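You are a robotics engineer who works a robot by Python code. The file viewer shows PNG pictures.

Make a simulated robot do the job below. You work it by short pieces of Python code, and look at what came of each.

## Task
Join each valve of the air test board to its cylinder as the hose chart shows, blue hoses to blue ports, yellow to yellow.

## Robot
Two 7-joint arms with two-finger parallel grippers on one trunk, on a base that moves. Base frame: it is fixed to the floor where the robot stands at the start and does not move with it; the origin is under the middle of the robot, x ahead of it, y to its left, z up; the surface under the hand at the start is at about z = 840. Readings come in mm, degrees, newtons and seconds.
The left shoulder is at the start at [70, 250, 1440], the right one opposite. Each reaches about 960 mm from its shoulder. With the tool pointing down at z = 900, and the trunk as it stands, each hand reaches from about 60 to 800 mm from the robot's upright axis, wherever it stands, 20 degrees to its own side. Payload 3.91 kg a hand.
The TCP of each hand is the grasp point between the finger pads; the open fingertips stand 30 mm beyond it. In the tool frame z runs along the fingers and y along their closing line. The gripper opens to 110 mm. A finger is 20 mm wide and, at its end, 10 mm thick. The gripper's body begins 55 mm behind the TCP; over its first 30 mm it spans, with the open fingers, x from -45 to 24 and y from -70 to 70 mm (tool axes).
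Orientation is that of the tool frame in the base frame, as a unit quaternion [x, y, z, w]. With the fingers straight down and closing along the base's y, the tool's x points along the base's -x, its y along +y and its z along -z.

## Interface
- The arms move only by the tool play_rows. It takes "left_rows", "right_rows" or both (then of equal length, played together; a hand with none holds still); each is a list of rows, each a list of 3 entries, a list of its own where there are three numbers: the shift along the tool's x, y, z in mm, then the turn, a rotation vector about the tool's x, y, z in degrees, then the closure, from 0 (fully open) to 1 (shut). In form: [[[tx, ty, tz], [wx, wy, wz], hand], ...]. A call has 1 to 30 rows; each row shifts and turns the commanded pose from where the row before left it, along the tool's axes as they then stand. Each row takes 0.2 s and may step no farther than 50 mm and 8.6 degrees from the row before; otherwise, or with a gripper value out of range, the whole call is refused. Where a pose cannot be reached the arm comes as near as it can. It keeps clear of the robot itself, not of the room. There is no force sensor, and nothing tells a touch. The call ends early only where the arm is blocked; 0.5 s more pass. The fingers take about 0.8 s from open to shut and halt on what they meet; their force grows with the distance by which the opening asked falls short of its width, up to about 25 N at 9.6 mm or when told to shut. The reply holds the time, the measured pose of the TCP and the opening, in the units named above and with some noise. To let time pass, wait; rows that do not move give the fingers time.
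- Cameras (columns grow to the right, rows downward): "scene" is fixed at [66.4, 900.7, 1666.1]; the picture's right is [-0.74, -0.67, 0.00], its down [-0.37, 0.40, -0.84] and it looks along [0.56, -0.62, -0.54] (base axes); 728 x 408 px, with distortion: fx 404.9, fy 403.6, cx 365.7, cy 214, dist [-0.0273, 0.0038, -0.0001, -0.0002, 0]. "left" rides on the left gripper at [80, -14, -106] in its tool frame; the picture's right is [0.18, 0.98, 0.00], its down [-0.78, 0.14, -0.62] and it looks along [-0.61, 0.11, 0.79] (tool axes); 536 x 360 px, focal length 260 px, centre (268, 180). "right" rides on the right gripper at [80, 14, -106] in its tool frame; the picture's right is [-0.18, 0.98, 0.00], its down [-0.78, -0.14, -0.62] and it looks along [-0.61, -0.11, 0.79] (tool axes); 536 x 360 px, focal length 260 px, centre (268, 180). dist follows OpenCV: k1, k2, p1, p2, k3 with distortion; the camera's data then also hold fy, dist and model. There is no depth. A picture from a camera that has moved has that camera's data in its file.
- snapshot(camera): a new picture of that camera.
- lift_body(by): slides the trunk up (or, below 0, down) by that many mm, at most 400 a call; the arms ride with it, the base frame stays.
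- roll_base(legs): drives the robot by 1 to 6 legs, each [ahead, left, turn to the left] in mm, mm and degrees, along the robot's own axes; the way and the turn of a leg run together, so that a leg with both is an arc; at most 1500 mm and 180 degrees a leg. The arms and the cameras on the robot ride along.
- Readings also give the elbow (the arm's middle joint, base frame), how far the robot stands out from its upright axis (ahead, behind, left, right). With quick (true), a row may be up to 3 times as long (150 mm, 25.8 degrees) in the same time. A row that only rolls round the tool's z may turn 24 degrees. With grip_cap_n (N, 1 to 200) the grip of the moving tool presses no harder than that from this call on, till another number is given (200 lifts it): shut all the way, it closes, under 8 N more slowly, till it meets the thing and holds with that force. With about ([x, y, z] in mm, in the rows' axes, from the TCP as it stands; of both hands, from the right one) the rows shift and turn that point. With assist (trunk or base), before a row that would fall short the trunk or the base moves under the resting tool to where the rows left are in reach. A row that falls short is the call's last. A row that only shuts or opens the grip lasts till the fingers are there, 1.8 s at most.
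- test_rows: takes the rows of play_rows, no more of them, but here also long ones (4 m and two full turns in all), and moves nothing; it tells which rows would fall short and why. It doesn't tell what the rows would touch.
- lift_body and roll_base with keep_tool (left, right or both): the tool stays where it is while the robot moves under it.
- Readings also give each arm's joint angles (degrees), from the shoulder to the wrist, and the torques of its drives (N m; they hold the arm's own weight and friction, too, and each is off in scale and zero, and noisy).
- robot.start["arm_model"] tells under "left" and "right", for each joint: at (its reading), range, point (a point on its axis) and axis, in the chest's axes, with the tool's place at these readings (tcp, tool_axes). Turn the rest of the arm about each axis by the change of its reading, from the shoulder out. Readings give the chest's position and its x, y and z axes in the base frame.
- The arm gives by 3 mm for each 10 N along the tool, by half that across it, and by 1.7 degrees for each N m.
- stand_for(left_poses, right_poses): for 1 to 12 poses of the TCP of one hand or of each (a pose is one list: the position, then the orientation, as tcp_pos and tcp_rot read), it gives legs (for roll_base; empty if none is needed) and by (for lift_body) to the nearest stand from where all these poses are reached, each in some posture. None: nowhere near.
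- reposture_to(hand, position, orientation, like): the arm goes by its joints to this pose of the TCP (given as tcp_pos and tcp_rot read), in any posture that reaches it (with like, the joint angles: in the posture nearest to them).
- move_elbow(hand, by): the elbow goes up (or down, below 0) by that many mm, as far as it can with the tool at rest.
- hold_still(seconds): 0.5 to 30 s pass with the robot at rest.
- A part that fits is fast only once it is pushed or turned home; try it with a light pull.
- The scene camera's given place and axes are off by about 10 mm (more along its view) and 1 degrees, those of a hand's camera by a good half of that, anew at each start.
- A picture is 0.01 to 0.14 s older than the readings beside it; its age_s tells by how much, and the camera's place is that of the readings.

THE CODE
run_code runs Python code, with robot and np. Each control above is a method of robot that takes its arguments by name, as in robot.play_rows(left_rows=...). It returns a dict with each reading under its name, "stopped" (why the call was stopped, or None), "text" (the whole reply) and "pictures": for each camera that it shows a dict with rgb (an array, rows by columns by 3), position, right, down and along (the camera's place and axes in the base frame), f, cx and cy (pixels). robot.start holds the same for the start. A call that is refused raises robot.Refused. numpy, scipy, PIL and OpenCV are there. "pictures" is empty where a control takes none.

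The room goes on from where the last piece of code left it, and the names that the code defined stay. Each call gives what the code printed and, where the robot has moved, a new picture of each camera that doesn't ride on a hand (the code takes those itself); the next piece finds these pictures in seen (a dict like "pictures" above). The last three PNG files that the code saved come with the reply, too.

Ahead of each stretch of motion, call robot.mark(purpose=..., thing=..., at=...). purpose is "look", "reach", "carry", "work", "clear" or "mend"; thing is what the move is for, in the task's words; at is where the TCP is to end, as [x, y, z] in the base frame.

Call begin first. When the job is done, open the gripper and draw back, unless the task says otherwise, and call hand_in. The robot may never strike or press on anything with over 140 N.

Request:
begin()

```text
The code runs in /workdir/runs/start0.
time_s: 0.0
left_tcp_pos: [548.3, 400.8, 1447.6]
left_tcp_rot: [-0.001, 1.0, -0.002, -0.001]
left_finger_gap: 109.8
left_joint angles: [-27.8, 128.8, 33.6, 98.4, 123.2, -84.8, 27.4]
left_joint torques: [15.56, 13.5, 7.69, -5.27, 0.02, -0.08, -0.22]
left_elbow: [203.6, 555.7, 1659.8]
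right_tcp_pos: [416.7, -75.9, 1364.1]
right_tcp_rot: [0.0, 1.0, -0.001, -0.002]
right_finger_gap: 109.8
right_joint angles: [82.7, 26.9, -62.2, 123.6, -81.7, 113.9, -83.1]
right_joint torques: [20.57, 1.1, 9.44, -0.3, 0.04, -0.04, -0.32]
right_elbow: [433.2, -413.8, 1401.2]
trunk travel left (down, up): [-875.0, 65.0]
robot x, y, heading: [-1.0, -1.2, 0.2]
stands out: [600.0, 290.0, 643.0, 493.0]
chest position: [6.8, 0.6, 1439.9]
chest axes: [[1.0, 0.0, -0.0036], [0.0, 1.0, -0.001], [0.0036, 0.001, 1.0]]
at 0 s; pictures: scene
```

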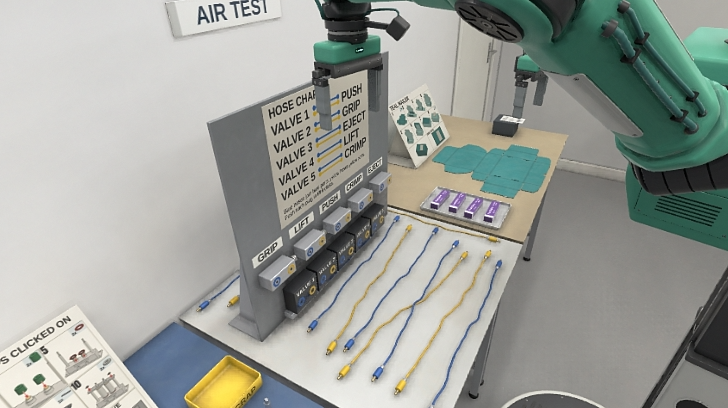

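```python
from PIL import Image
import numpy as np, json
def save(p,name,scale=1,box=None):
    im=Image.fromarray(np.asarray(p['rgb']).astype('uint8'))
    if box: im=im.crop(box)
    if scale!=1: im=im.resize((int(im.width*scale),int(im.height*scale)),Image.LANCZOS)
    im.save(name)
S=robot.start
print(S.keys()); print(S['arm_model'])
P={}
for c in ['scene','left','right']:
    r=robot.snapshot(camera=c); P[c]=r['pictures'][c]
    print({k:v for k,v in P[c].items() if k!='rgb'})
save(P['scene'],'s.png',4,(170,40,550,408)); save(P['left'],'l.png',2.5); save(P['right'],'r.png',2.5)
```

```text
dict_keys(['stopped', 'text', 'time_s', 'left_tcp_pos', 'left_tcp_rot', 'left_finger_gap', 'left_joint angles', 'left_joint torques', 'left_elbow', 'right_tcp_pos', 'right_tcp_rot', 'right_finger_gap', 'right_joint angles', 'right_joint torques', 'right_elbow', 'trunk travel left (down, up)', 'robot x, y, heading', 'stands out', 'chest position', 'chest axes', 'pictures', 'arm_model'])
{'left': {'at': [-27.83, 128.81, 33.64, 98.45, 123.24, -84.77, 27.44], 'range': [[-66.0, 170.0], [-23.0, 147.0], [-147.0, 147.0], [2.0, 144.0], [-164.0, 164.0], [-115.0, 115.0], [-172.0, 172.0]], 'point': [[64.9, 173.0, 0.7], [64.9, 248.6, 0.8], [99.8, 342.0, 67.5], [199.9, 553.1, 223.2], [313.2, 513.3, 224.0], [535.8, 398.1, 202.5], [536.2, 398.1, 147.5]], 'axis': [[0.0, -1.0, -0.001], [0.886, 0.0005, -0.4638], [-0.2907, -0.7786, -0.5561], [0.19, 0.5226, -0.8311], [-0.8849, 0.4579, 0.0856], [-0.4598, -0.888, -0.0039], [-0.0067, -0.001, 1.0]], 'slides': [False, False, False, False, False, False, False], 'tcp': [537.1, 398.3, 12.5], 'tool_axes': [[-1.0, -0.001, -0.0067], [-0.001, 1.0, 0.001], [0.0067, 0.001, -1.0]]}, 'right': {'at': [82.72, 26.85, -62.25, 123.64, -81.74, 113.92, -83.08], 'range': [[-66.0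, 170.0], [-23.0, 147.0], [-147.0, 147.0], [2.0, 144.0], [-164.0, 164.0], [-115.0, 115.0], [-172.0, 172.0]], 'point': [[64.9, -175.8, 0.4], [64.9, -251.4, 0.3], [171.1, -305.6, -12.9], [428.1, -416.2, -35.5], [434.6, -307.6, 15.2], [406.2, -79.4, 117.3], [406.6, -79.3, 62.3]], 'axis': [[0.0, -1.0, -0.001], [-0.1231, 0.001, -0.9924], [0.8854, -0.4515, -0.1103], [-0.0997, -0.4164, 0.9037], [-0.1126, 0.9071, 0.4055], [-0.9927, -0.1205, -0.0061], [0.0061, 0.0008, -1.0]], 'slides': [False, False, False, False, False, False, False], 'tcp': [407.4, -79.2, -72.7], 'tool_axes': [[-1.0, -0.0001, -0.0061], [-0.0001, 1.0, 0.0008], [0.0061, 0.0008, -1.0]]}}
{'position': array([  66.4,  900.7, 1666.1]), 'right': array([-0.7406, -0.6719,  0.    ]), 'down': array([-0.3653,  0.4027, -0.8393]), 'along': array([ 0.5639, -0.6216, -0.5437]), 'f': 404.9, 'cx': 365.7, 'cy': 214.0, 'fy': 403.6, 'dist': array([-0.0273,  0.0038, -0.0001, -0.0002,  0.    ]), 'model': 'radial', 'age_s': 0.027}
{'position': array([ 467. ,  386.1, 1553.2]), 'right': array([-0.1803,  0.9836,  0.0011]), 'down': array([0.7765, 0.1416, 0.6139]), 'along': array([ 0.6037,  0.1116, -0.7894]), 'f': 259.7, 'cx': 268.0, 'cy': 180.0, 'age_s': 0.051}
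{'position': array([ 338.6,  -62.1, 1470. ]), 'right': array([ 0.1783,  0.984 , -0.0019]), 'down': array([ 0.7758, -0.1395,  0.6154]), 'along': array([ 0.6053, -0.1113, -0.7882]), 'f': 259.7, 'cx': 268.0, 'cy': 180.0, 'age_s': 0.04}
at 0 s; pictures: s.png, l.png, r.png
```

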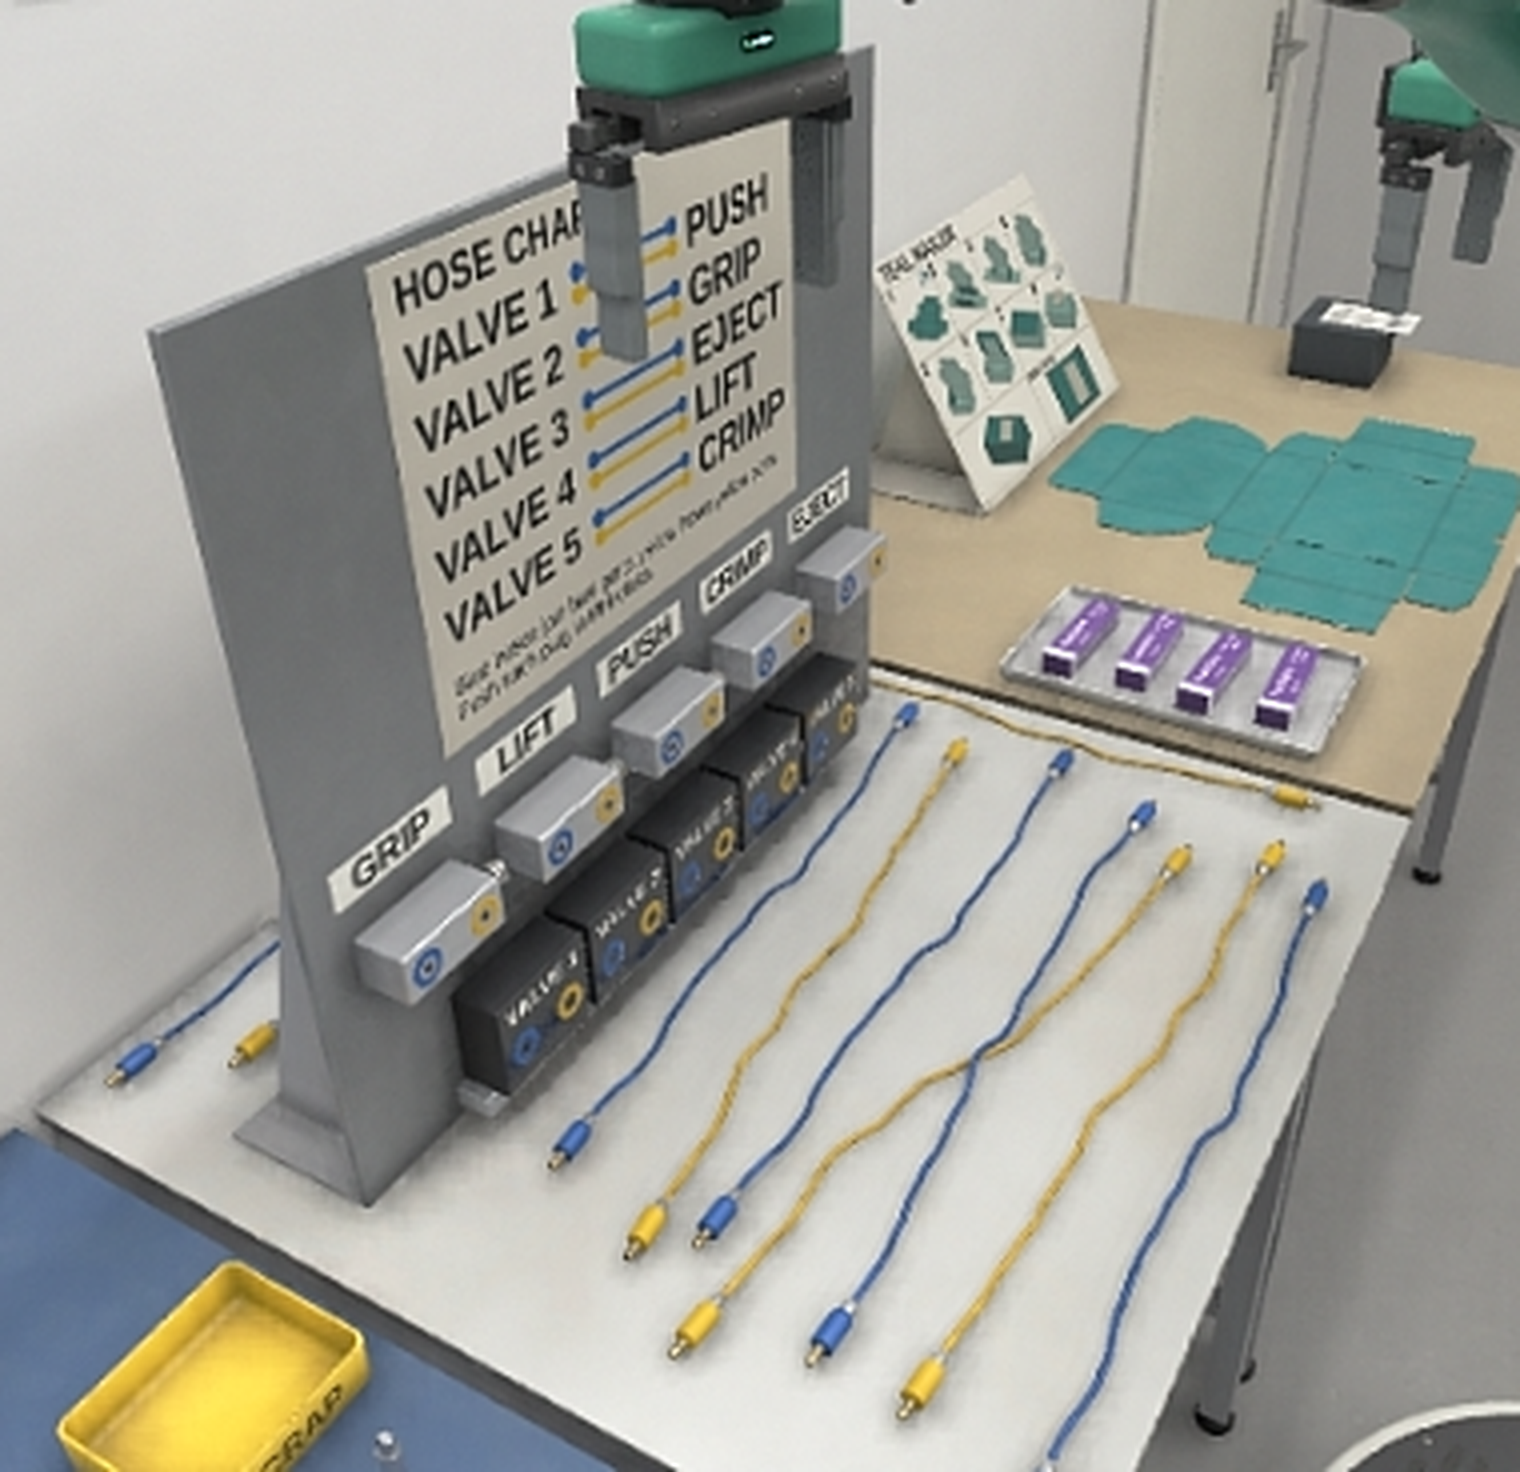

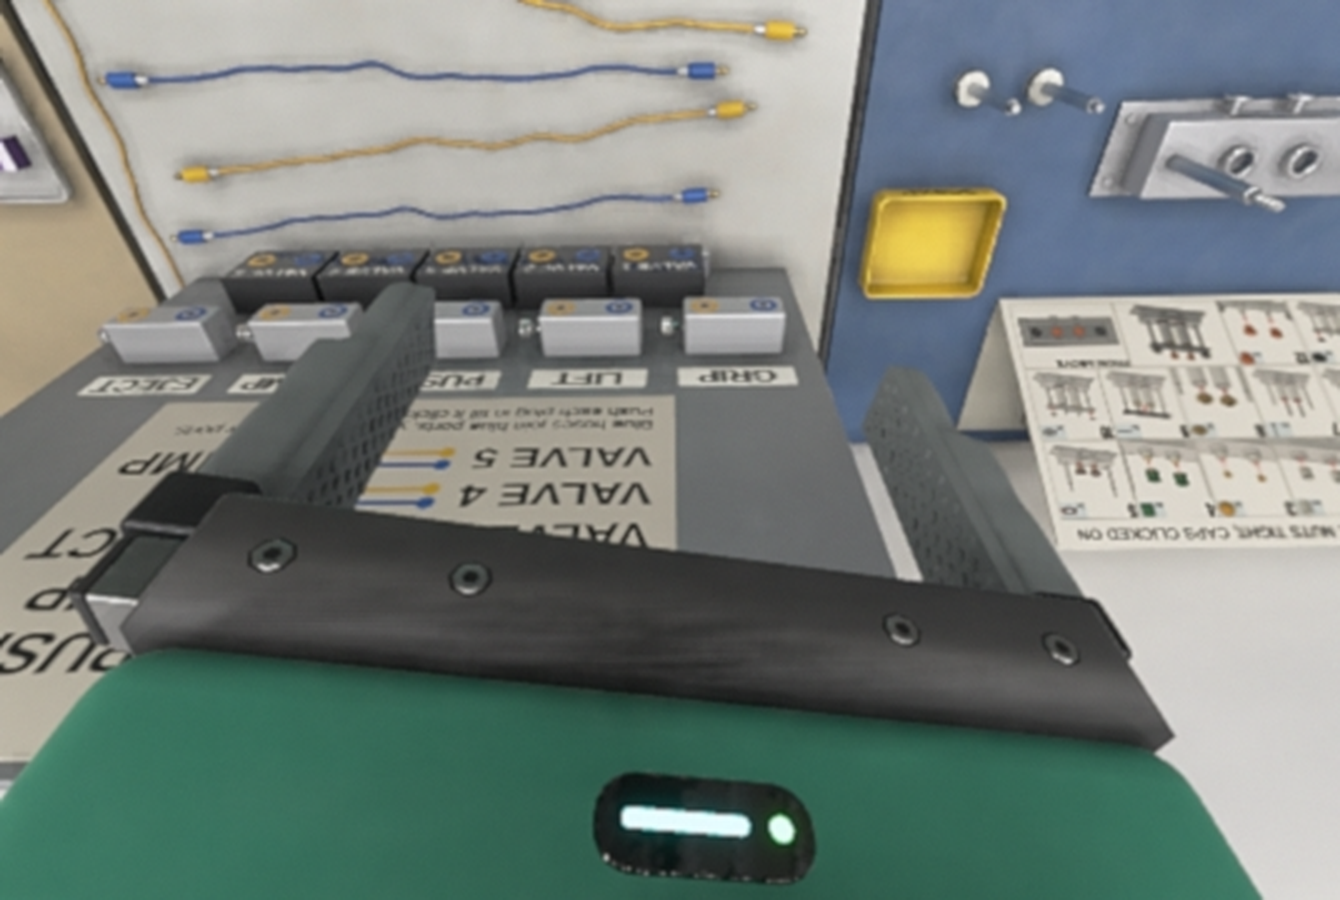

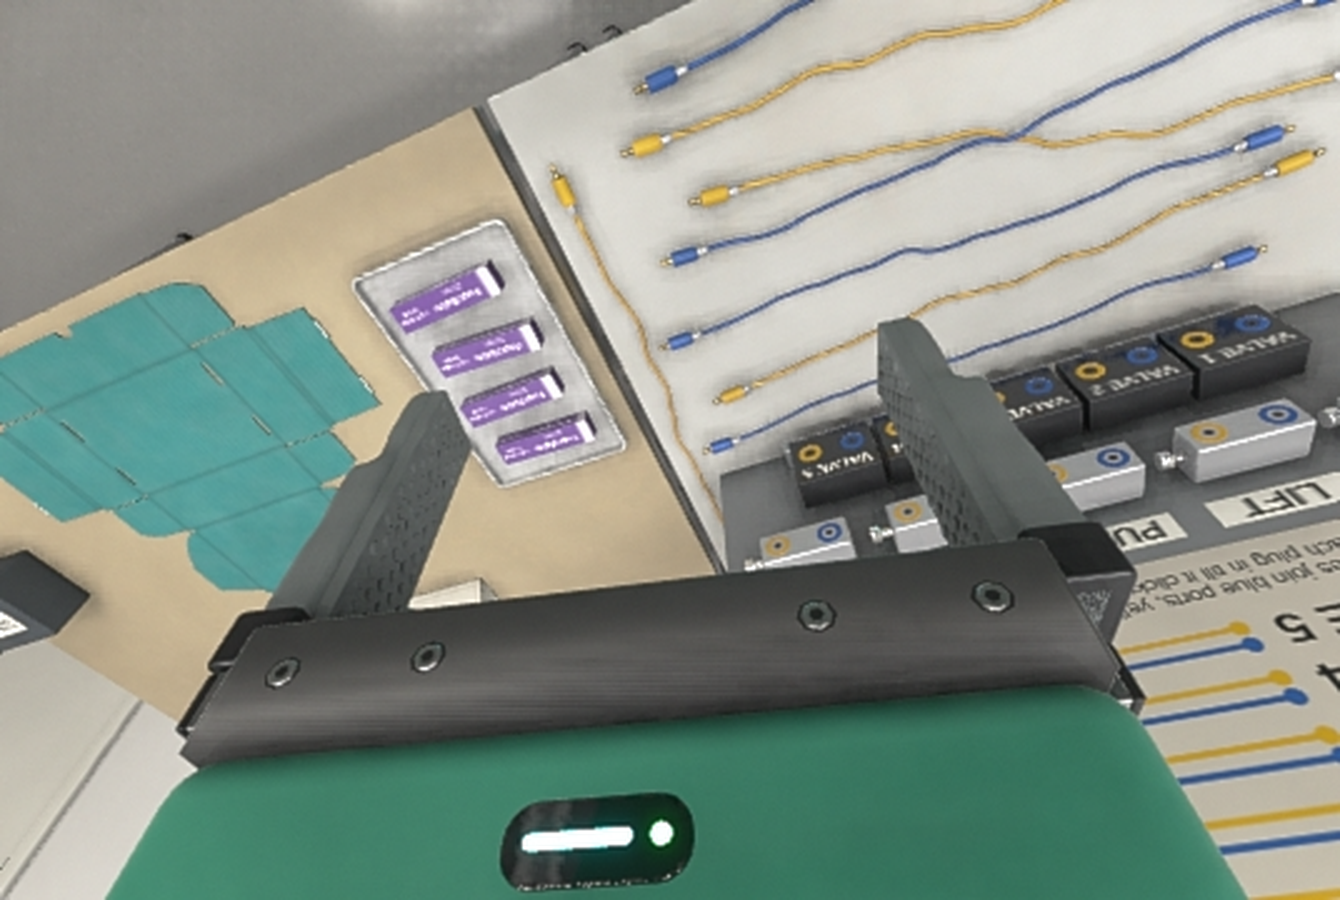

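```python
import cv2
from scipy.spatial.transform import Rotation as Rot
from PIL import ImageDraw
def Kd(p):
    K=np.array([[p['f'],0,p['cx']],[0,p.get('fy',p['f']),p['cy']],[0,0,1.]]); d=np.array(p.get('dist',np.zeros(5)),float); return K,d
def Rc(p): return np.array([p['right'],p['down'],p['along']],float).T
def ray(p,u,v):
    K,d=Kd(p); q=cv2.undistortPoints(np.array([[[u,v]]],float),K,d)[0,0]
    r=Rc(p)@np.array([q[0],q[1],1]); return np.array(p['position'],float), r/np.linalg.norm(r)
def proj(p,X):
    K,d=Kd(p); X=np.atleast_2d(np.array(X,float)); q=(X-p['position'])@Rc(p)
    return cv2.projectPoints(q,np.zeros(3),np.zeros(3),K,d)[0][:,0,:]
def onz(p,u,v,z):
    o,r=ray(p,u,v); return o+r*(z-o[2])/r[2]
def onx(p,u,v,x):
    o,r=ray(p,u,v); return o+r*(x-o[0])/r[0]
def tri(obs):
    A=np.zeros((3,3));b=np.zeros(3);R=[ray(*o) for o in obs]
    for o,r in R:
        M=np.eye(3)-np.outer(r,r);A+=M;b+=M@o
    X=np.linalg.solve(A,b); return X,[np.linalg.norm(np.cross(X-o,r)) for o,r in R]
def zoom(p,name,box,scale,grid=10,marks=None):
    im=Image.fromarray(np.asarray(p['rgb']).astype('uint8')).crop(box)
    im=im.resize((int(im.width*scale),int(im.height*scale)),Image.BICUBIC); d=ImageDraw.Draw(im)
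    if grid:
        for u in range((box[0]//grid+1)*grid,box[2],grid):
            x=(u-box[0]+.5)*scale; d.line([x,0,x,8],fill='red'); d.text((x+2,8),str(u),fill='red')
        for v in range((box[1]//grid+1)*grid,box[3],grid):
            y=(v-box[1]+.5)*scale; d.line([0,y,8,y],fill='red'); d.text((10,y-4),str(v),fill='red')
    if marks is not None:
        for u,v in marks:
            x=(u-box[0]+.5)*scale;y=(v-box[1]+.5)*scale; d.line([x-5,y,x+5,y],fill='magenta');d.line([x,y-5,x,y+5],fill='magenta')
    im.save(name)
np.set_printoptions(precision=1,suppress=True,linewidth=200)
P0=dict(P)
s,l,r=P['scene'],P['left'],P['right']
def S4(x,y): return (s,170+x/4-.5,40+y/4-.5)
def L(x,y): return (l,x/2.5-.5,y/2.5-.5)
def R_(x,y): return (r,x/2.5-.5,y/2.5-.5)
print('V1 blue',tri([S4(525,1046),L(684,253),R_(1252,324)]))
print('V1 yel',tri([S4(571,999),L(641,254),R_(1198,340)]))
print('V1 blue',tri([S4(525,1046),L(684,253)]))
print('V2 blue',tri([S4(612,958),L(588,256),R_(1252,324)]))
print('V2 blue',tri([S4(612,958),L(588,256),R_(1142,355)]))
print('V5 yel',tri([S4(846,717),L(262,260),R_(809,453)]))
print('LIFT blue',tri([S4(560,848),L(620,306),R_(1278,414)]))
print('GRIP blue',tri([S4(427,966),L(764,305)]))
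print('EJECT yel',tri([S4(879,560),L(140,312),R_(777,545)]))
print('h1 left',tri([S4(572,1140),L(694,195),R_(1240,258)]))
print('h1 right',tri([S4(907,715),L(190,237),R_(720,445)]))
print('h2 left',tri([S4(648,1223),L(732,108),R_(1296,163)]))
print('h2 right',tri([S4(957,751),L(194,174),R_(733,395)]))
for n,(x,y) in dict(b9=(135,1060),y10=(258,1040),tablecorner=(36,1110),foot1=(232,1135),foot2=(365,1205),y8=(1292,797),h7r=(1317,893),tc=(1410,815)).items(): print(n,onz(*S4(x,y),848))
zoom(s,'s1.png',(160,240,310,360),8,10)
zoom(s,'s2.png',(250,150,410,330),7,10)
zoom(r,'r1.png',(270,100,536,250),5,10)
```

```text
V1 blue (array([718.4, 443.3, 890.1]), [np.float64(4.272678170865535), np.float64(5.238933926722292), np.float64(8.910179596948014)])
V1 yel (array([726.5, 396.6, 892.9]), [np.float64(4.320403589642241), np.float64(6.744692108332922), np.float64(8.849261509879101)])
V1 blue (array([712.3, 445.1, 891.6]), [np.float64(0.6228878006339954), np.float64(0.6228878006338168)])
V2 blue (array([692.7, 373.7, 953.7]), [np.float64(15.61671746730455), np.float64(27.049802125073562), np.float64(15.854684986046648)])
V2 blue (array([737.9, 345.9, 890.9]), [np.float64(3.51016210318527), np.float64(3.4511621602904916), np.float64(6.707014026733537)])
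V5 yel (array([802.7,  10.4, 897.6]), [np.float64(1.262656328464382), np.float64(5.770155158203778), np.float64(4.596026359705653)])
LIFT blue (array([ 730.7,  385.9, 1015.4]), [np.float64(1.3961215536230134), np.float64(5.524506582685469), np.float64(6.815202839157044)])
GRIP blue (array([ 701.1,  514.1, 1015.4]), [np.float64(0.45111164426456896), np.float64(0.45111164426485983)])
EJECT yel (array([ 812.2,  -40.2, 1022.2]), [np.float64(5.073141862810862), np.float64(8.975690846830533), np.float64(4.500775509424811)])
h1 left (array([672.1, 448.1, 839.8]), [np.float64(5.349783440656408), np.float64(3.7707720939200797), np.float64(8.957417443236325)])
h1 right (array([813.1, -88.9, 847.5]), [np.float64(0.17337887994827136), np.float64(4.006416332253763), np.float64(3.854952545679346)])
h2 left (array([583.2, 465.3, 844.1]), [np.float64(5.774516097028032), np.float64(4.8036947936834835), np.float64(9.395186862580216)])
h2 right (array([739.6, -64.5, 854.1]), [np.float64(1.245469887335276), np.float64(4.583066442951856), np.float64(4.647709179463214)])
b9 [937.3 610.8 848. ]
y10 [891.1 542.1 848. ]
tablecorner [944.1 679.7 848. ]
foot1 [827.8 602.3 848. ]
foot2 [715.5 577.2 848. ]
y8 [ 490.8 -209.5  848. ]
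h7r [ 415.5 -106.2  848. ]
tc [ 404.8 -252.9  848. ]
at 0 s; pictures: s1.png, s2.png, r1.png
```

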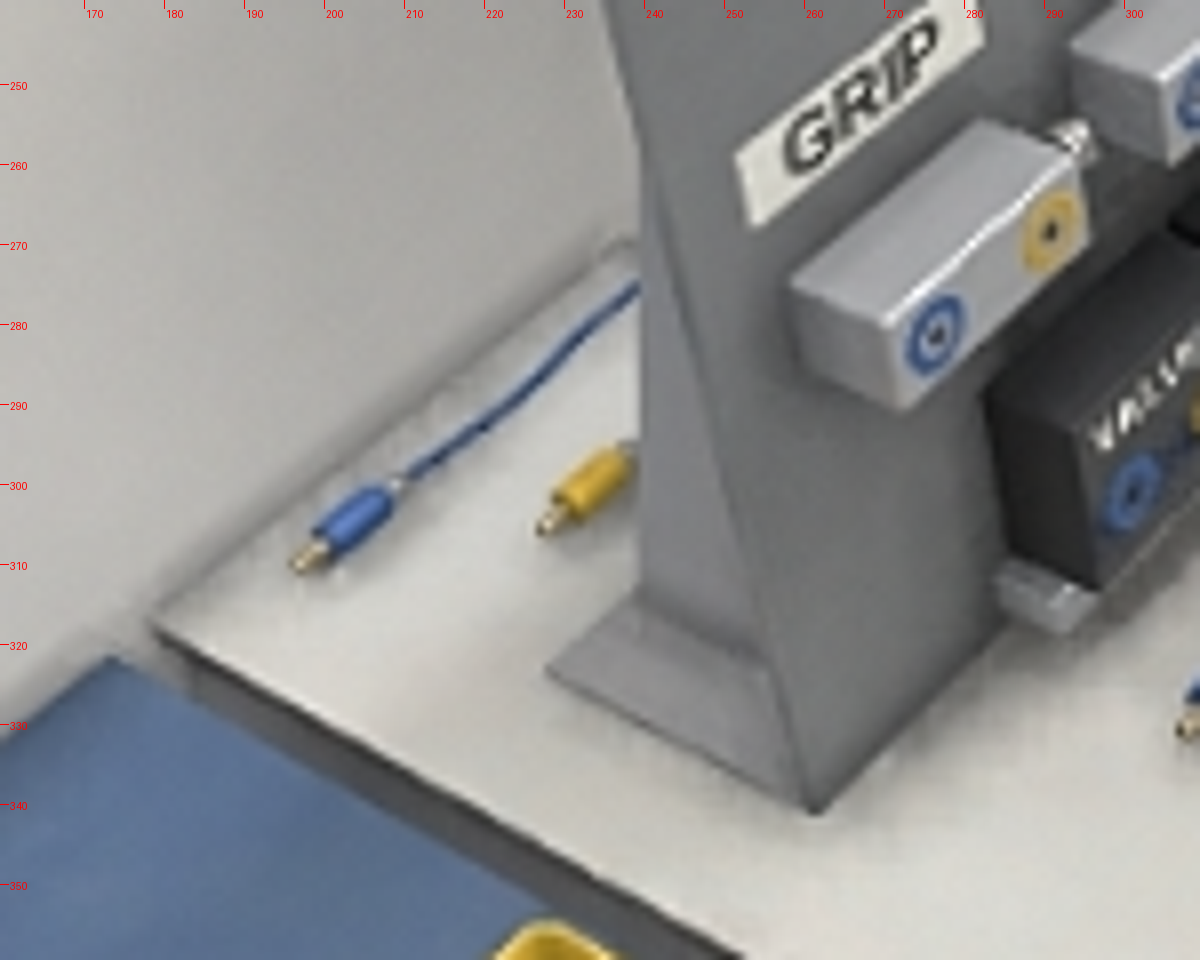

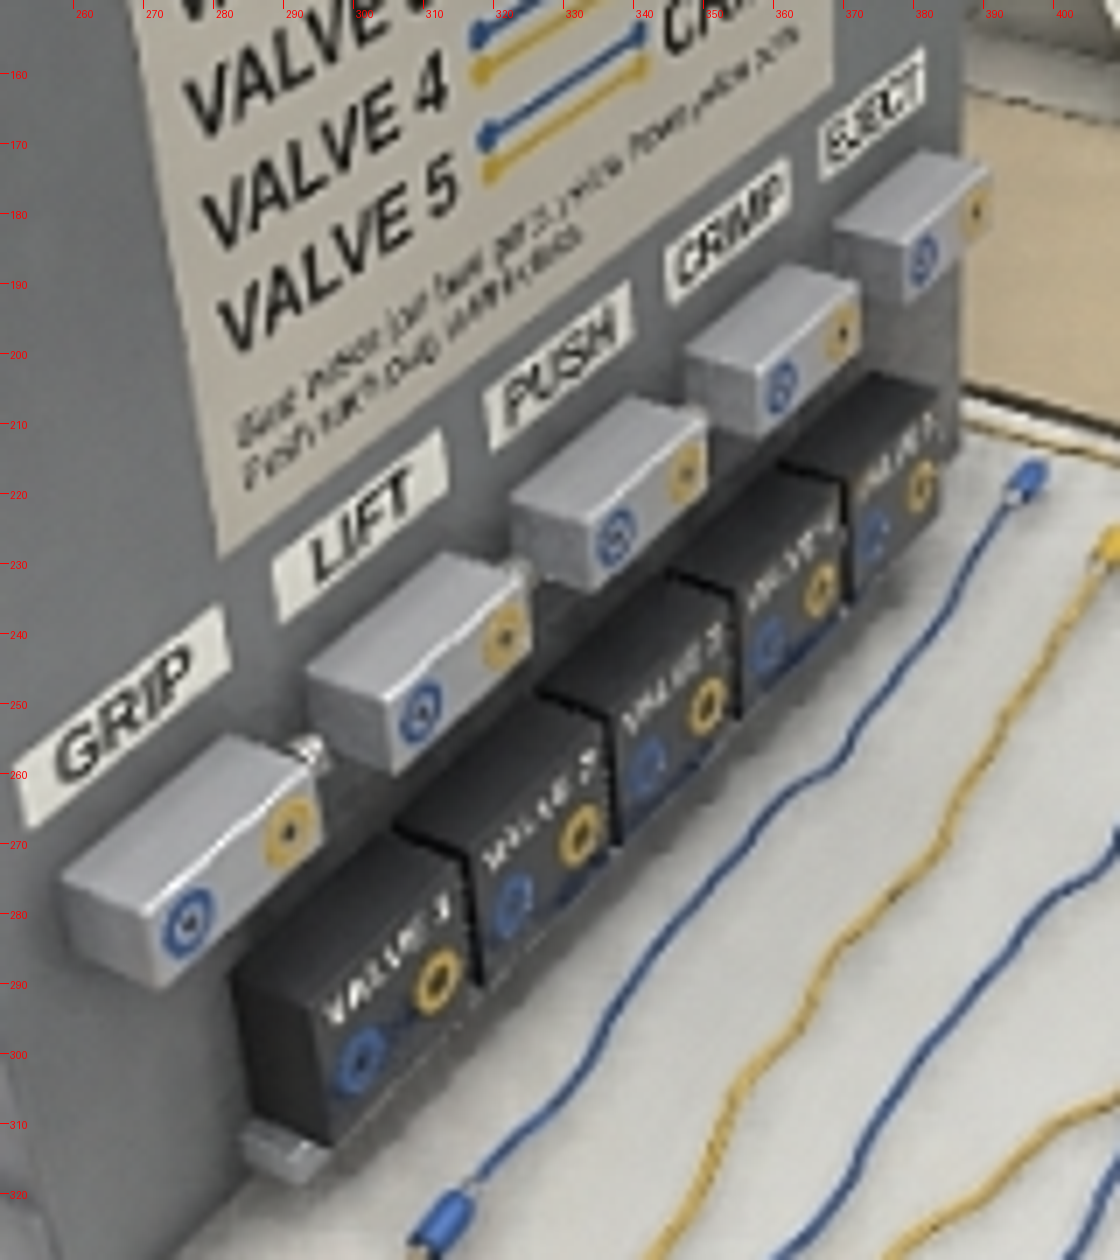

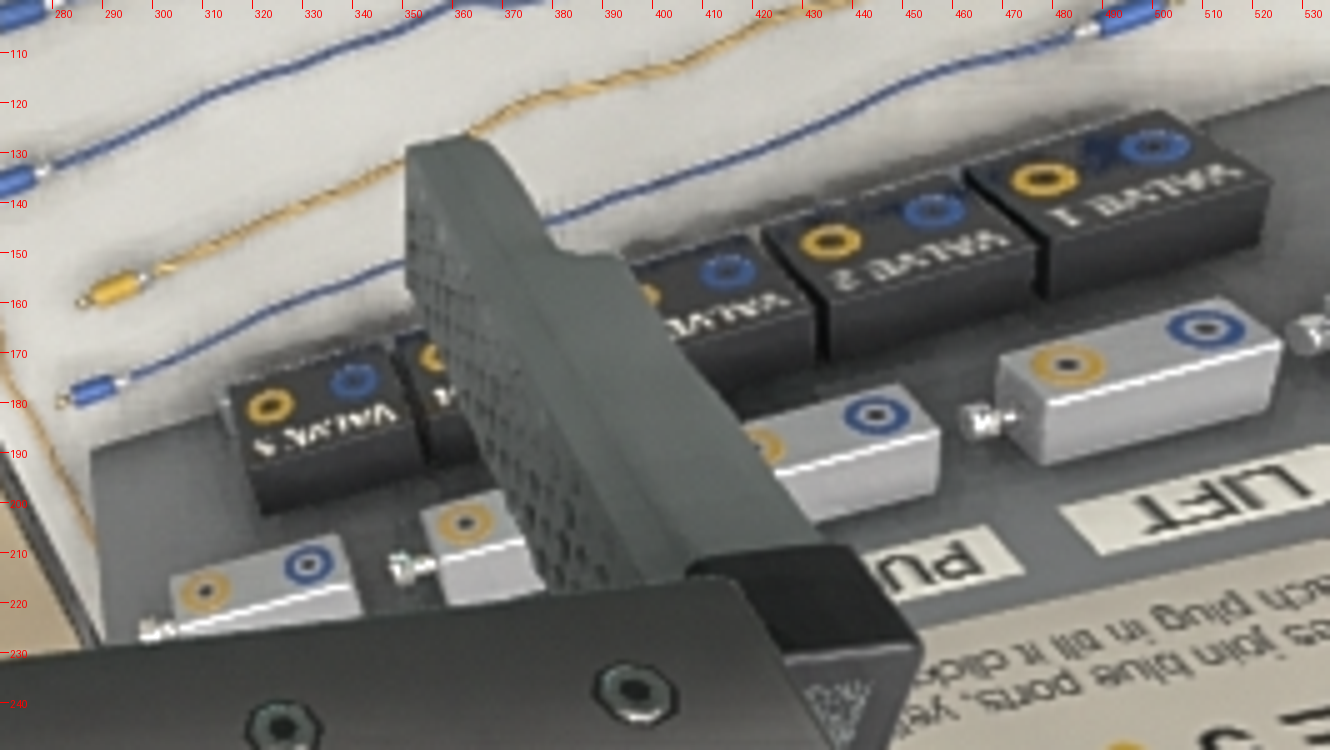

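```python
def snap(c,n=4):
    rs=[robot.snapshot(camera=c) for i in range(n)]
    p=dict(rs[-1]['pictures'][c]); p['rgb']=np.mean([np.asarray(x['pictures'][c]['rgb'],float) for x in rs],0)
    p['cam']=c
    p['raw']=rs
    return p
A0={c:snap(c,6) for c in ['scene','left','right']}
for c in ['left','right']:
    print(A0[c]['raw'][0].keys())
    for x in A0[c]['raw']: print(x.get(c+'_tcp_pos'),x.get(c+'_tcp_rot'),x['pictures'][c]['position'],repr(x['pictures'][c]['along'].tolist()), np.abs(np.asarray(x['pictures'][c]['rgb'],float)-A0[c]['rgb']).mean())
print(A0['left']['raw'][0]['text'])
zoom(A0['left'],'a.png',(30,60,180,170),9,10)
zoom(A0['left'],'b.png',(170,60,340,170),8,10)
zoom(A0['scene'],'c.png',(295,0,425,140),8,10)
```

```text
dict_keys(['stopped', 'text', 'taken', 'pictures'])
None None [ 467.   386.1 1553.2] [0.6037, 0.1116, -0.7894] 0.9429657269209508
None None [ 467.   386.1 1553.2] [0.6037, 0.1116, -0.7894] 1.3302653399668325
None None [ 467.   386.1 1553.2] [0.6037, 0.1116, -0.7894] 5.201705016583748
None None [ 467.   386.1 1553.2] [0.6037, 0.1116, -0.7894] 1.2979920996867513
None None [ 467.   386.1 1553.2] [0.6037, 0.1116, -0.7894] 0.6896651004238068
None None [ 467.   386.1 1553.2] [0.6037, 0.1116, -0.7894] 6.4501554726368155
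dict_keys(['stopped', 'text', 'taken', 'pictures'])
None None [ 338.6  -62.1 1470. ] [0.6053, -0.1113, -0.7882] 0.5939109429703332
None None [ 338.6  -62.1 1470. ] [0.6053, -0.1113, -0.7882] 0.5977603302929793
None None [ 338.6  -62.1 1470. ] [0.6053, -0.1113, -0.7882] 0.5868242698544313
None None [ 338.6  -62.1 1470. ] [0.6053, -0.1113, -0.7882] 1.6959096300902894
None None [ 338.6  -62.1 1470. ] [0.6053, -0.1113, -0.7882] 5.7593643472452545
None None [ 338.6  -62.1 1470. ] [0.6053, -0.1113, -0.7882] 3.7903339206744056
taken
at 0 s; pictures: a.png, b.png, c.png
```

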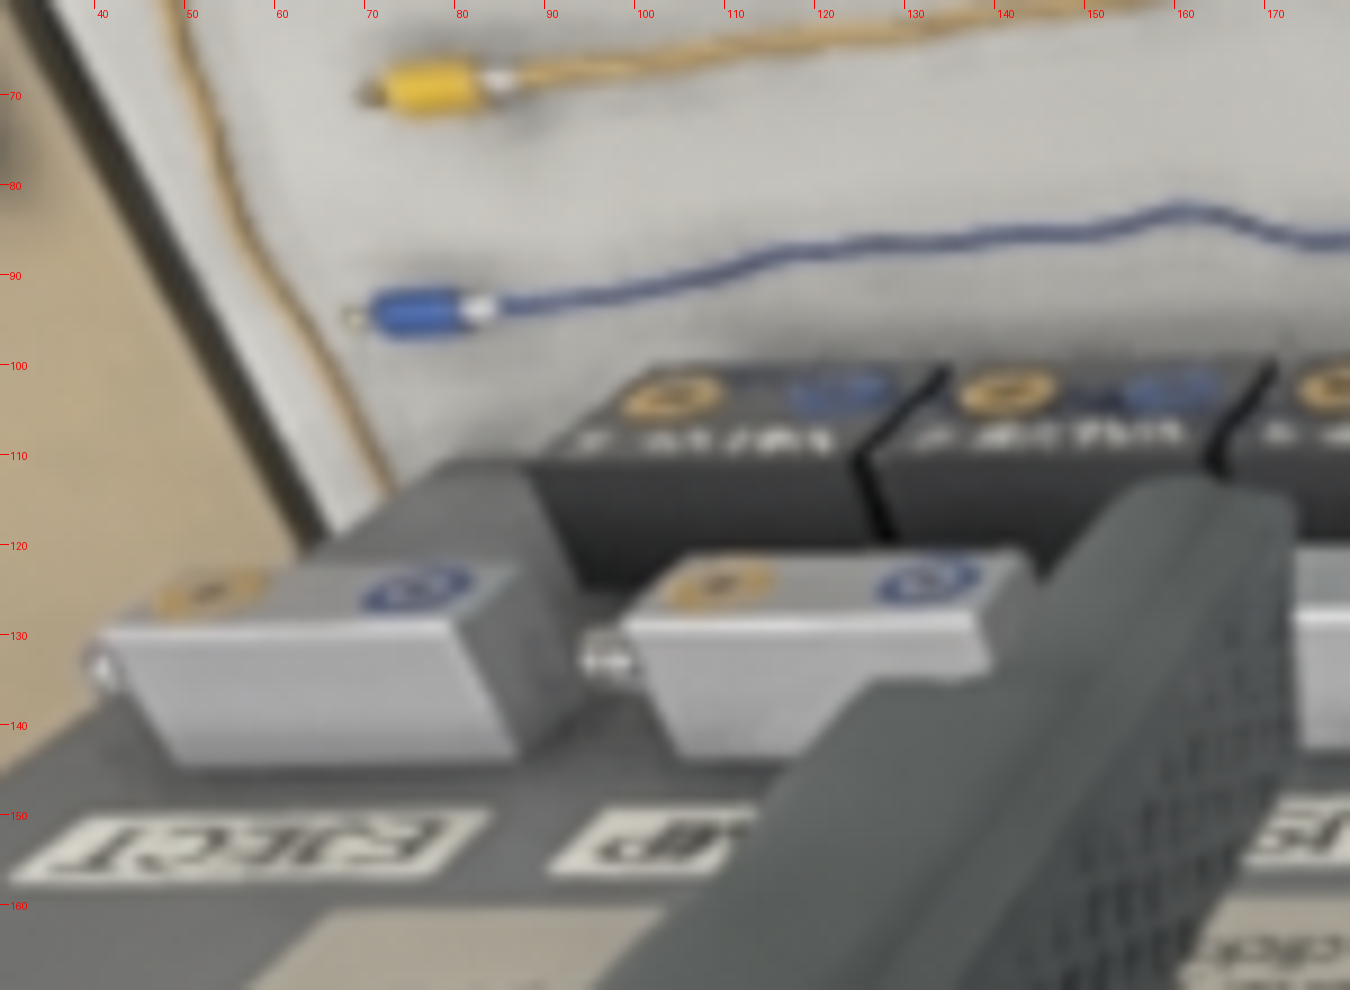

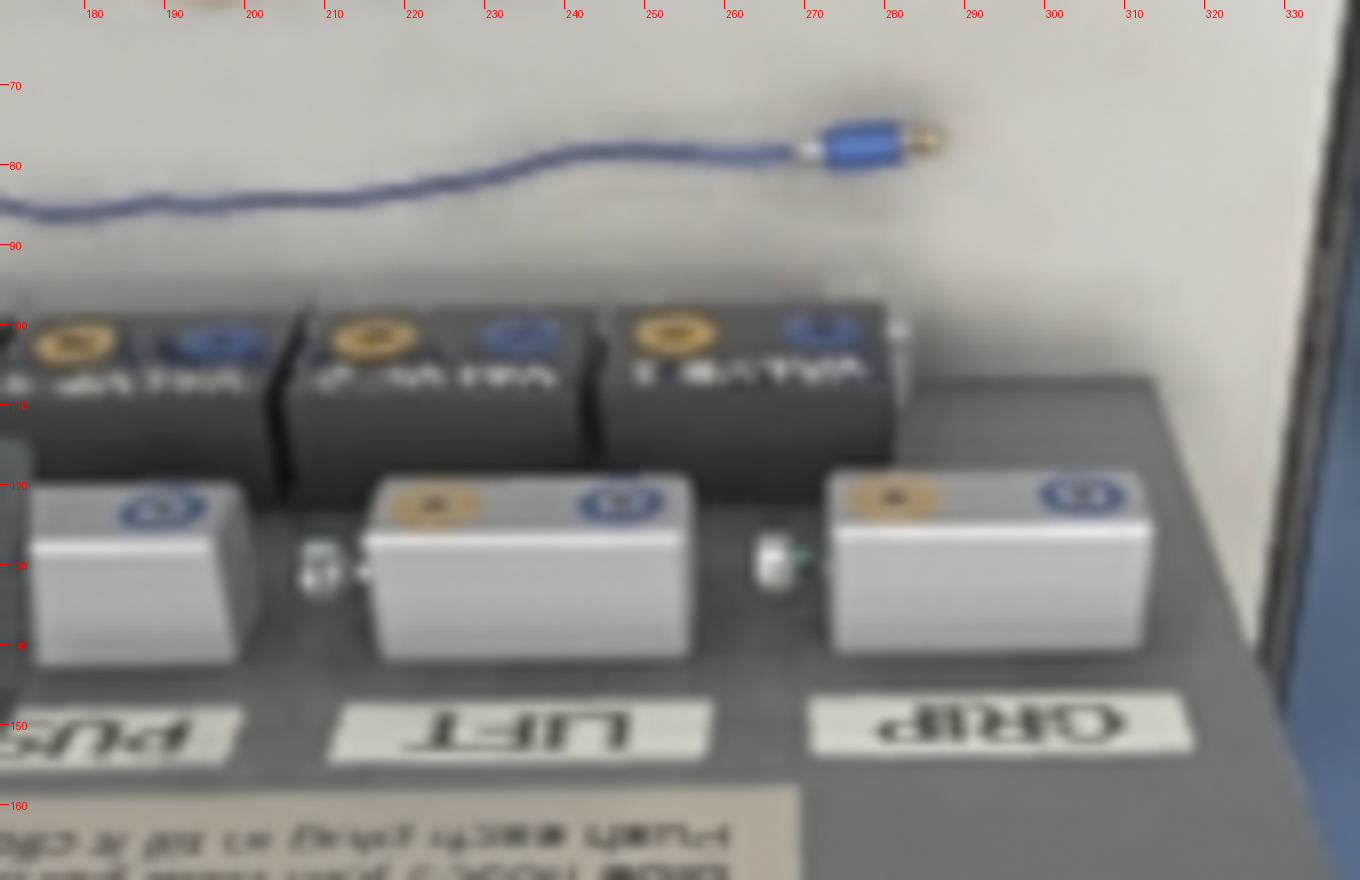

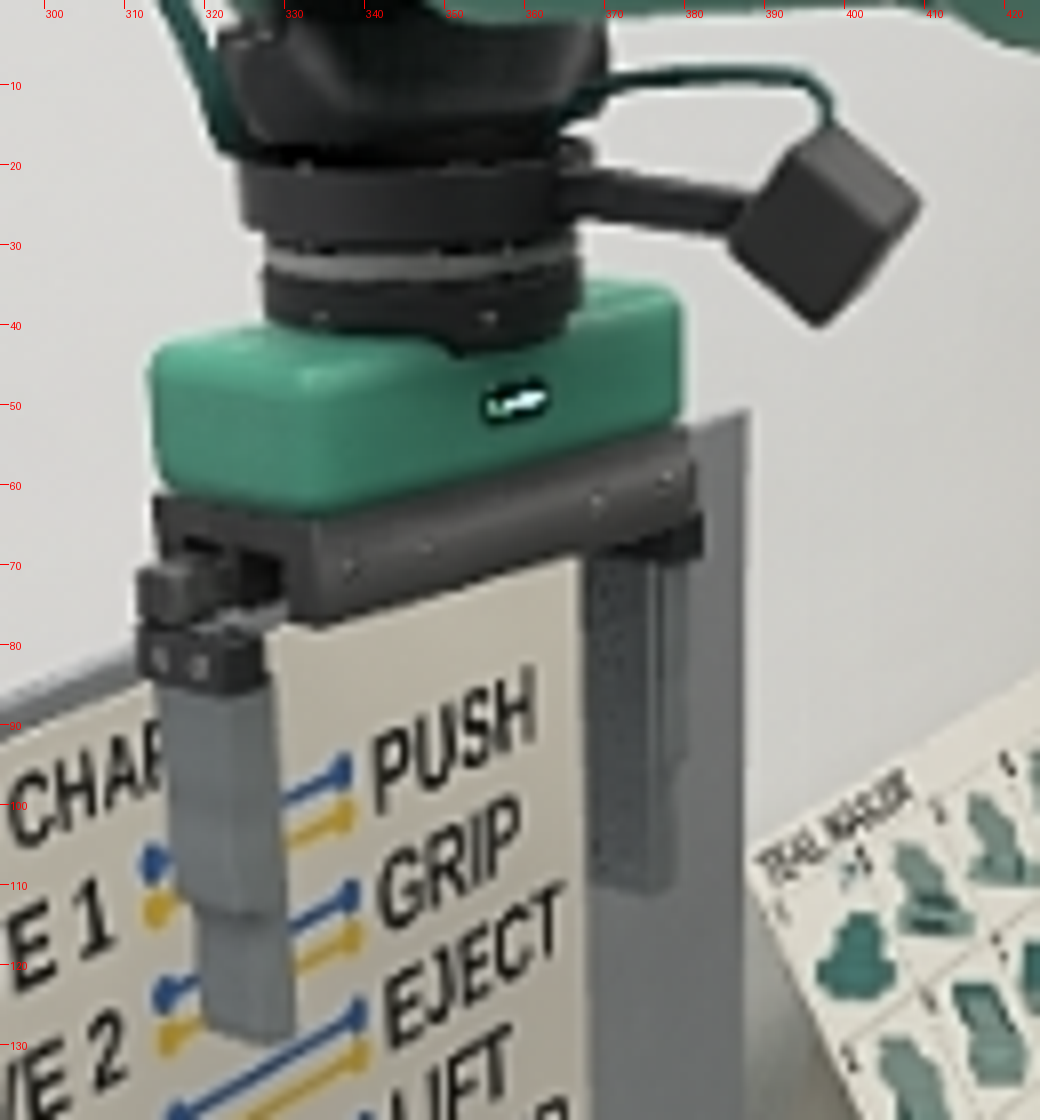

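```python
from scipy.optimize import least_squares
def Z(box,sc): return lambda x,y:(box[0]+x/sc-.5,box[1]+y/sc-.5)
za,zb,zr,zs,zs1=Z((30,60),9),Z((170,60),8),Z((270,100),5),Z((250,150),7),Z((160,240),8)
z25=Z((0,0),2.5); z4=Z((170,40),4)
ob={'left':{},'right':{},'scene':{}}
for k,v in dict(V5y=(672,397),V5b=(838,394),V4y=(1008,391),V4b=(1171,389),EJECTy=(210,592),EJECTb=(417,589),CRIMPy=(722,584),CRIMPb=(928,582),h2R=(432,89),h1R=(417,313),footR=(447,460)).items(): ob['left'][k]=za(*v)
for k,v in dict(V3y=(76,343),V3b=(221,341),V2y=(375,338),V2b=(522,335),V1y=(675,333),V1b=(822,330),PUSHb=(163,510),LIFTy=(434,505),LIFTb=(621,502),GRIPy=(895,498),GRIPb=(1082,495),h1L=(863,146),footL=(1153,378)).items(): ob['left'][k]=zb(*v)
for k,v in dict(h2L=(732,108),h3L=(702,70),h4L=(780,30),h3R=(122,80)).items(): ob['left'][k]=z25(*v)
for k,v in dict(V1b=(1154,146),V1y=(1044,178),V2b=(934,210),V2y=(830,241),V3b=(727,271),V5b=(353,380),V5y=(269,405),LIFTb=(1206,328),LIFTy=(1067,365),PUSHb=(876,414),CRIMPy=(465,523),EJECTb=(308,565),EJECTy=(205,591),footR=(90,452),h1R=(92,390),h2R=(114,288)).items(): ob['right'][k]=zr(*v)
for k,v in dict(h1L=(1240,258),h2L=(1296,163),h3L=(1265,138),h3R=(681,340),h5R=(683,258),h4R=(714,195),h6R=(647,146),h7R=(660,79),h8F=(562,190)).items(): ob['right'][k]=z25(*v)
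for k,v in dict(GRIPb=(188,921),GRIPy=(290,831),LIFTb=(421,711),LIFTy=(506,637),PUSHb=(616,537),PUSHy=(687,473),CRIMPb=(781,386),CRIMPy=(843,332),EJECTb=(924,258),EJECTy=(977,212),V1b=(362,1060),V1y=(437,981),V2b=(513,903),V2y=(580,836),V3b=(648,769),V3y=(707,705),V4b=(769,646),V4y=(820,589),V5b=(874,534),V5y=(920,485),h1R=(1028,478)).items(): ob['scene'][k]=zs(*v)
ob['scene']['footL']=zs1(815,813); ob['scene']['h9L']=zs1(353,518); ob['scene']['h10L']=zs1(590,481)
for k,v in dict(h1L=(572,1140),h2L=(648,1223),h3L=(717,1214),h4L=(699,1322),h5L=(832,1332),h6L=(923,1380),h2R=(957,751),h3R=(1061,763),h5R=(1143,812),h4R=(1179,859),h6R=(1273,855),h7R=(1317,893),h8F=(1292,797)).items(): ob['scene'][k]=z4(*v)
CYL=['GRIP','LIFT','PUSH','CRIMP','EJECT']
PORTS=[f'V{i}{c}' for i in range(1,6) for c in 'by']+[n+c for n in CYL for c in 'by']
# board parameters: yaw, d of valve face, t of centre, zV, pitchV, gapV, dC, tC, zC, pitchC, gapC, table z
def Bmat(yaw): a=np.radians(yaw); return np.array([[np.cos(a),-np.sin(a),0],[np.sin(a),np.cos(a),0],[0,0,1]])
def portB(b,k):
    sg=1 if k[-1]=='b' else -1
    if k[0]=='V': return np.array([b[1],b[2]-(int(k[1])-3)*b[4]+sg*b[5]/2,b[3]])
    return np.array([b[6],b[7]-(CYL.index(k[:-1])-2)*b[9]+sg*b[10]/2,b[8]])
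def corr(p,e):
    q=dict(p); R=Rc(p); U,_,Vt=np.linalg.svd(R); R=U@Vt
    q['position']=np.array(p['position'])+R@e[:3]; R2=R@Rot.from_rotvec(np.radians(e[3:6])).as_matrix()
    q['right'],q['down'],q['along']=R2.T; return q
free=sorted({k for c in ob for k in ob[c] if k not in PORTS})
def unpack(x):
    b=x[:12]; e={c:x[12+6*i:18+6*i] for i,c in enumerate(['scene','left','right'])}
    pts={k:np.array([*x[30+2*i:32+2*i],b[11]+(0 if k.startswith('foot') else 8)]) for i,k in enumerate(free)}
    for k in PORTS: pts[k]=portB(b,k)
    return b,e,pts
def res(x):
    b,e,pts=unpack(x); B=Bmat(b[0]); r=[]
    for c in ob:
        p=corr(A0[c],e[c]); ks=list(ob[c]); uv=proj(p,[B@pts[k] for k in ks])
        w=np.array([1/.25 if k in PORTS else 1/.6 for k in ks])[:,None]
        r+=list(((uv-np.array([ob[c][k] for k in ks]))*w).ravel())
        s=(np.array([6,6,10,.6,.6,.6]) if c=='scene' else np.array([3.5,3.5,4,.4,.4,.4])); r+=list(e[c]/s)
    r.append((b[11]-840)/4)
    return np.array(r)
x0=[11,790,74,891,98,48,790,74,1017,128,60,840]+[0]*18
for k in free:
    c=[c for c in ob if k in ob[c]][0]; x0+=list((Bmat(11).T@onz(A0[c],*ob[c][k],848))[:2])
sol=least_squares(res,x0); b,e,pts=unpack(sol.x)
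np.set_printoptions(precision=2)
print(sol.cost,len(sol.fun)); print(b); print(e); print(np.sqrt(np.diag(np.linalg.inv(sol.jac.T@sol.jac)))[:30])
for k in pts: print(k,pts[k])
E=dict(e); BP=b.copy(); B=Bmat(b[0]); PTS0=dict(pts)
# top view from each camera
def topview(p,z,name,d0=320,d1=1100,t0=-400,t1=650,sc=1.3):
    dd,tt=np.meshgrid(np.arange(d1,d0,-1/sc),np.arange(t1,t0,-1/sc),indexing='ij')
    X=np.stack([dd,tt,np.full_like(dd,z)],-1).reshape(-1,3)@B.T
    q=(X-p['position'])@Rc(p); x=q[:,0]/q[:,2]; y=q[:,1]/q[:,2]; K,d=Kd(p); r2=x*x+y*y; f=1+d[0]*r2+d[1]*r2*r2
    u=K[0,0]*x*f+K[0,2]; v=K[1,1]*y*f+K[1,2]; u[q[:,2]<=0]=-9
    im=cv2.remap(np.asarray(p['rgb'],np.float32),u.reshape(dd.shape).astype('f4'),v.reshape(dd.shape).astype('f4'),cv2.INTER_CUBIC)
    im=Image.fromarray(im.clip(0,255).astype('uint8')); dr=ImageDraw.Draw(im); g=50 if sc<3 else 10
    for d_ in range(int(d0//g+1)*g,int(d1),g): y=(d1-d_)*sc; dr.line([0,y,8,y],fill='red'); dr.text((10,y-5),str(d_),fill='red')
    for t_ in range(int(t0//g+1)*g,int(t1),g): x=(t1-t_)*sc; dr.line([x,0,x,8],fill='red'); dr.text((x+2,10),str(t_),fill='red')
    if name: im.save(name)
    return im
topview(corr(A0['scene'],E['scene']),846,'a.png',d0=300,d1=1150,t0=-450,t1=750,sc=1.2)
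topview(corr(A0['right'],E['right']),846,'b.png')
topview(corr(A0['left'],E['left']),846,'c.png',t0=-400,t1=850,sc=1.1,d0=450,d1=1150)
```

```text
19.36935614415107 199
[  11.62  791.92   70.82  894.89   98.1    47.92  792.16   79.06 1019.79  128.06   52.15  837.85]
{'scene': array([ 0.91,  2.03, 17.27, -0.  , -0.19,  1.1 ]), 'left': array([-0.58,  3.87,  0.87, -0.06,  0.15, -0.22]), 'right': array([ 0.42, -2.5 , -5.09,  0.01,  0.16, -0.34])}
[0.23 4.27 3.44 3.31 0.54 0.38 3.95 3.32 2.84 0.7  0.38 3.43 4.12 3.13 5.27 0.14 0.23 0.21 2.71 2.65 2.62 0.24 0.17 0.19 3.01 2.67 2.76 0.24 0.2  0.19]
footL [833.17 410.12 837.85]
footR [ 833.7  -267.6   837.85]
h10L [996.05 344.09 845.85]
h1L [748.51 306.01 845.85]
h1R [ 782.62 -248.44  845.85]
h2L [666.4  340.48 845.85]
h2R [ 717.78 -213.38  845.85]
h3L [633.23 311.78 845.85]
h3R [ 631.4  -242.64  845.85]
h4L [601.97 382.96 845.85]
h4R [ 500.   -159.78  845.85]
h5L [531.75 351.1  845.85]
h5R [ 546.22 -207.85  845.85]
h6L [472.68 353.39 845.85]
h6R [ 437.46 -201.42  845.85]
h7R [ 393.51 -170.77  845.85]
h8F [ 444.28 -289.17  845.85]
h9L [1055.23  397.99  845.85]
V1b [791.92 290.99 894.89]
V1y [791.92 243.06 894.89]
V2b [791.92 192.89 894.89]
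V2y [791.92 144.96 894.89]
V3b [791.92  94.78 894.89]
V3y [791.92  46.86 894.89]
V4b [791.92  -3.32 894.89]
V4y [791.92 -51.24 894.89]
V5b [ 791.92 -101.42  894.89]
V5y [ 791.92 -149.35  894.89]
GRIPb [ 792.16  361.25 1019.79]
GRIPy [ 792.16  309.1  1019.79]
LIFTb [ 792.16  233.19 1019.79]
LIFTy [ 792.16  181.04 1019.79]
PUSHb [ 792.16  105.13 1019.79]
PUSHy [ 792.16   52.98 1019.79]
CRIMPb [ 792.16  -22.93 1019.79]
CRIMPy [ 792.16  -75.08 1019.79]
EJECTb [ 792.16 -150.99 1019.79]
EJECTy [ 792.16 -203.14 1019.79]
at 0 s; pictures: a.png, b.png, c.png
```

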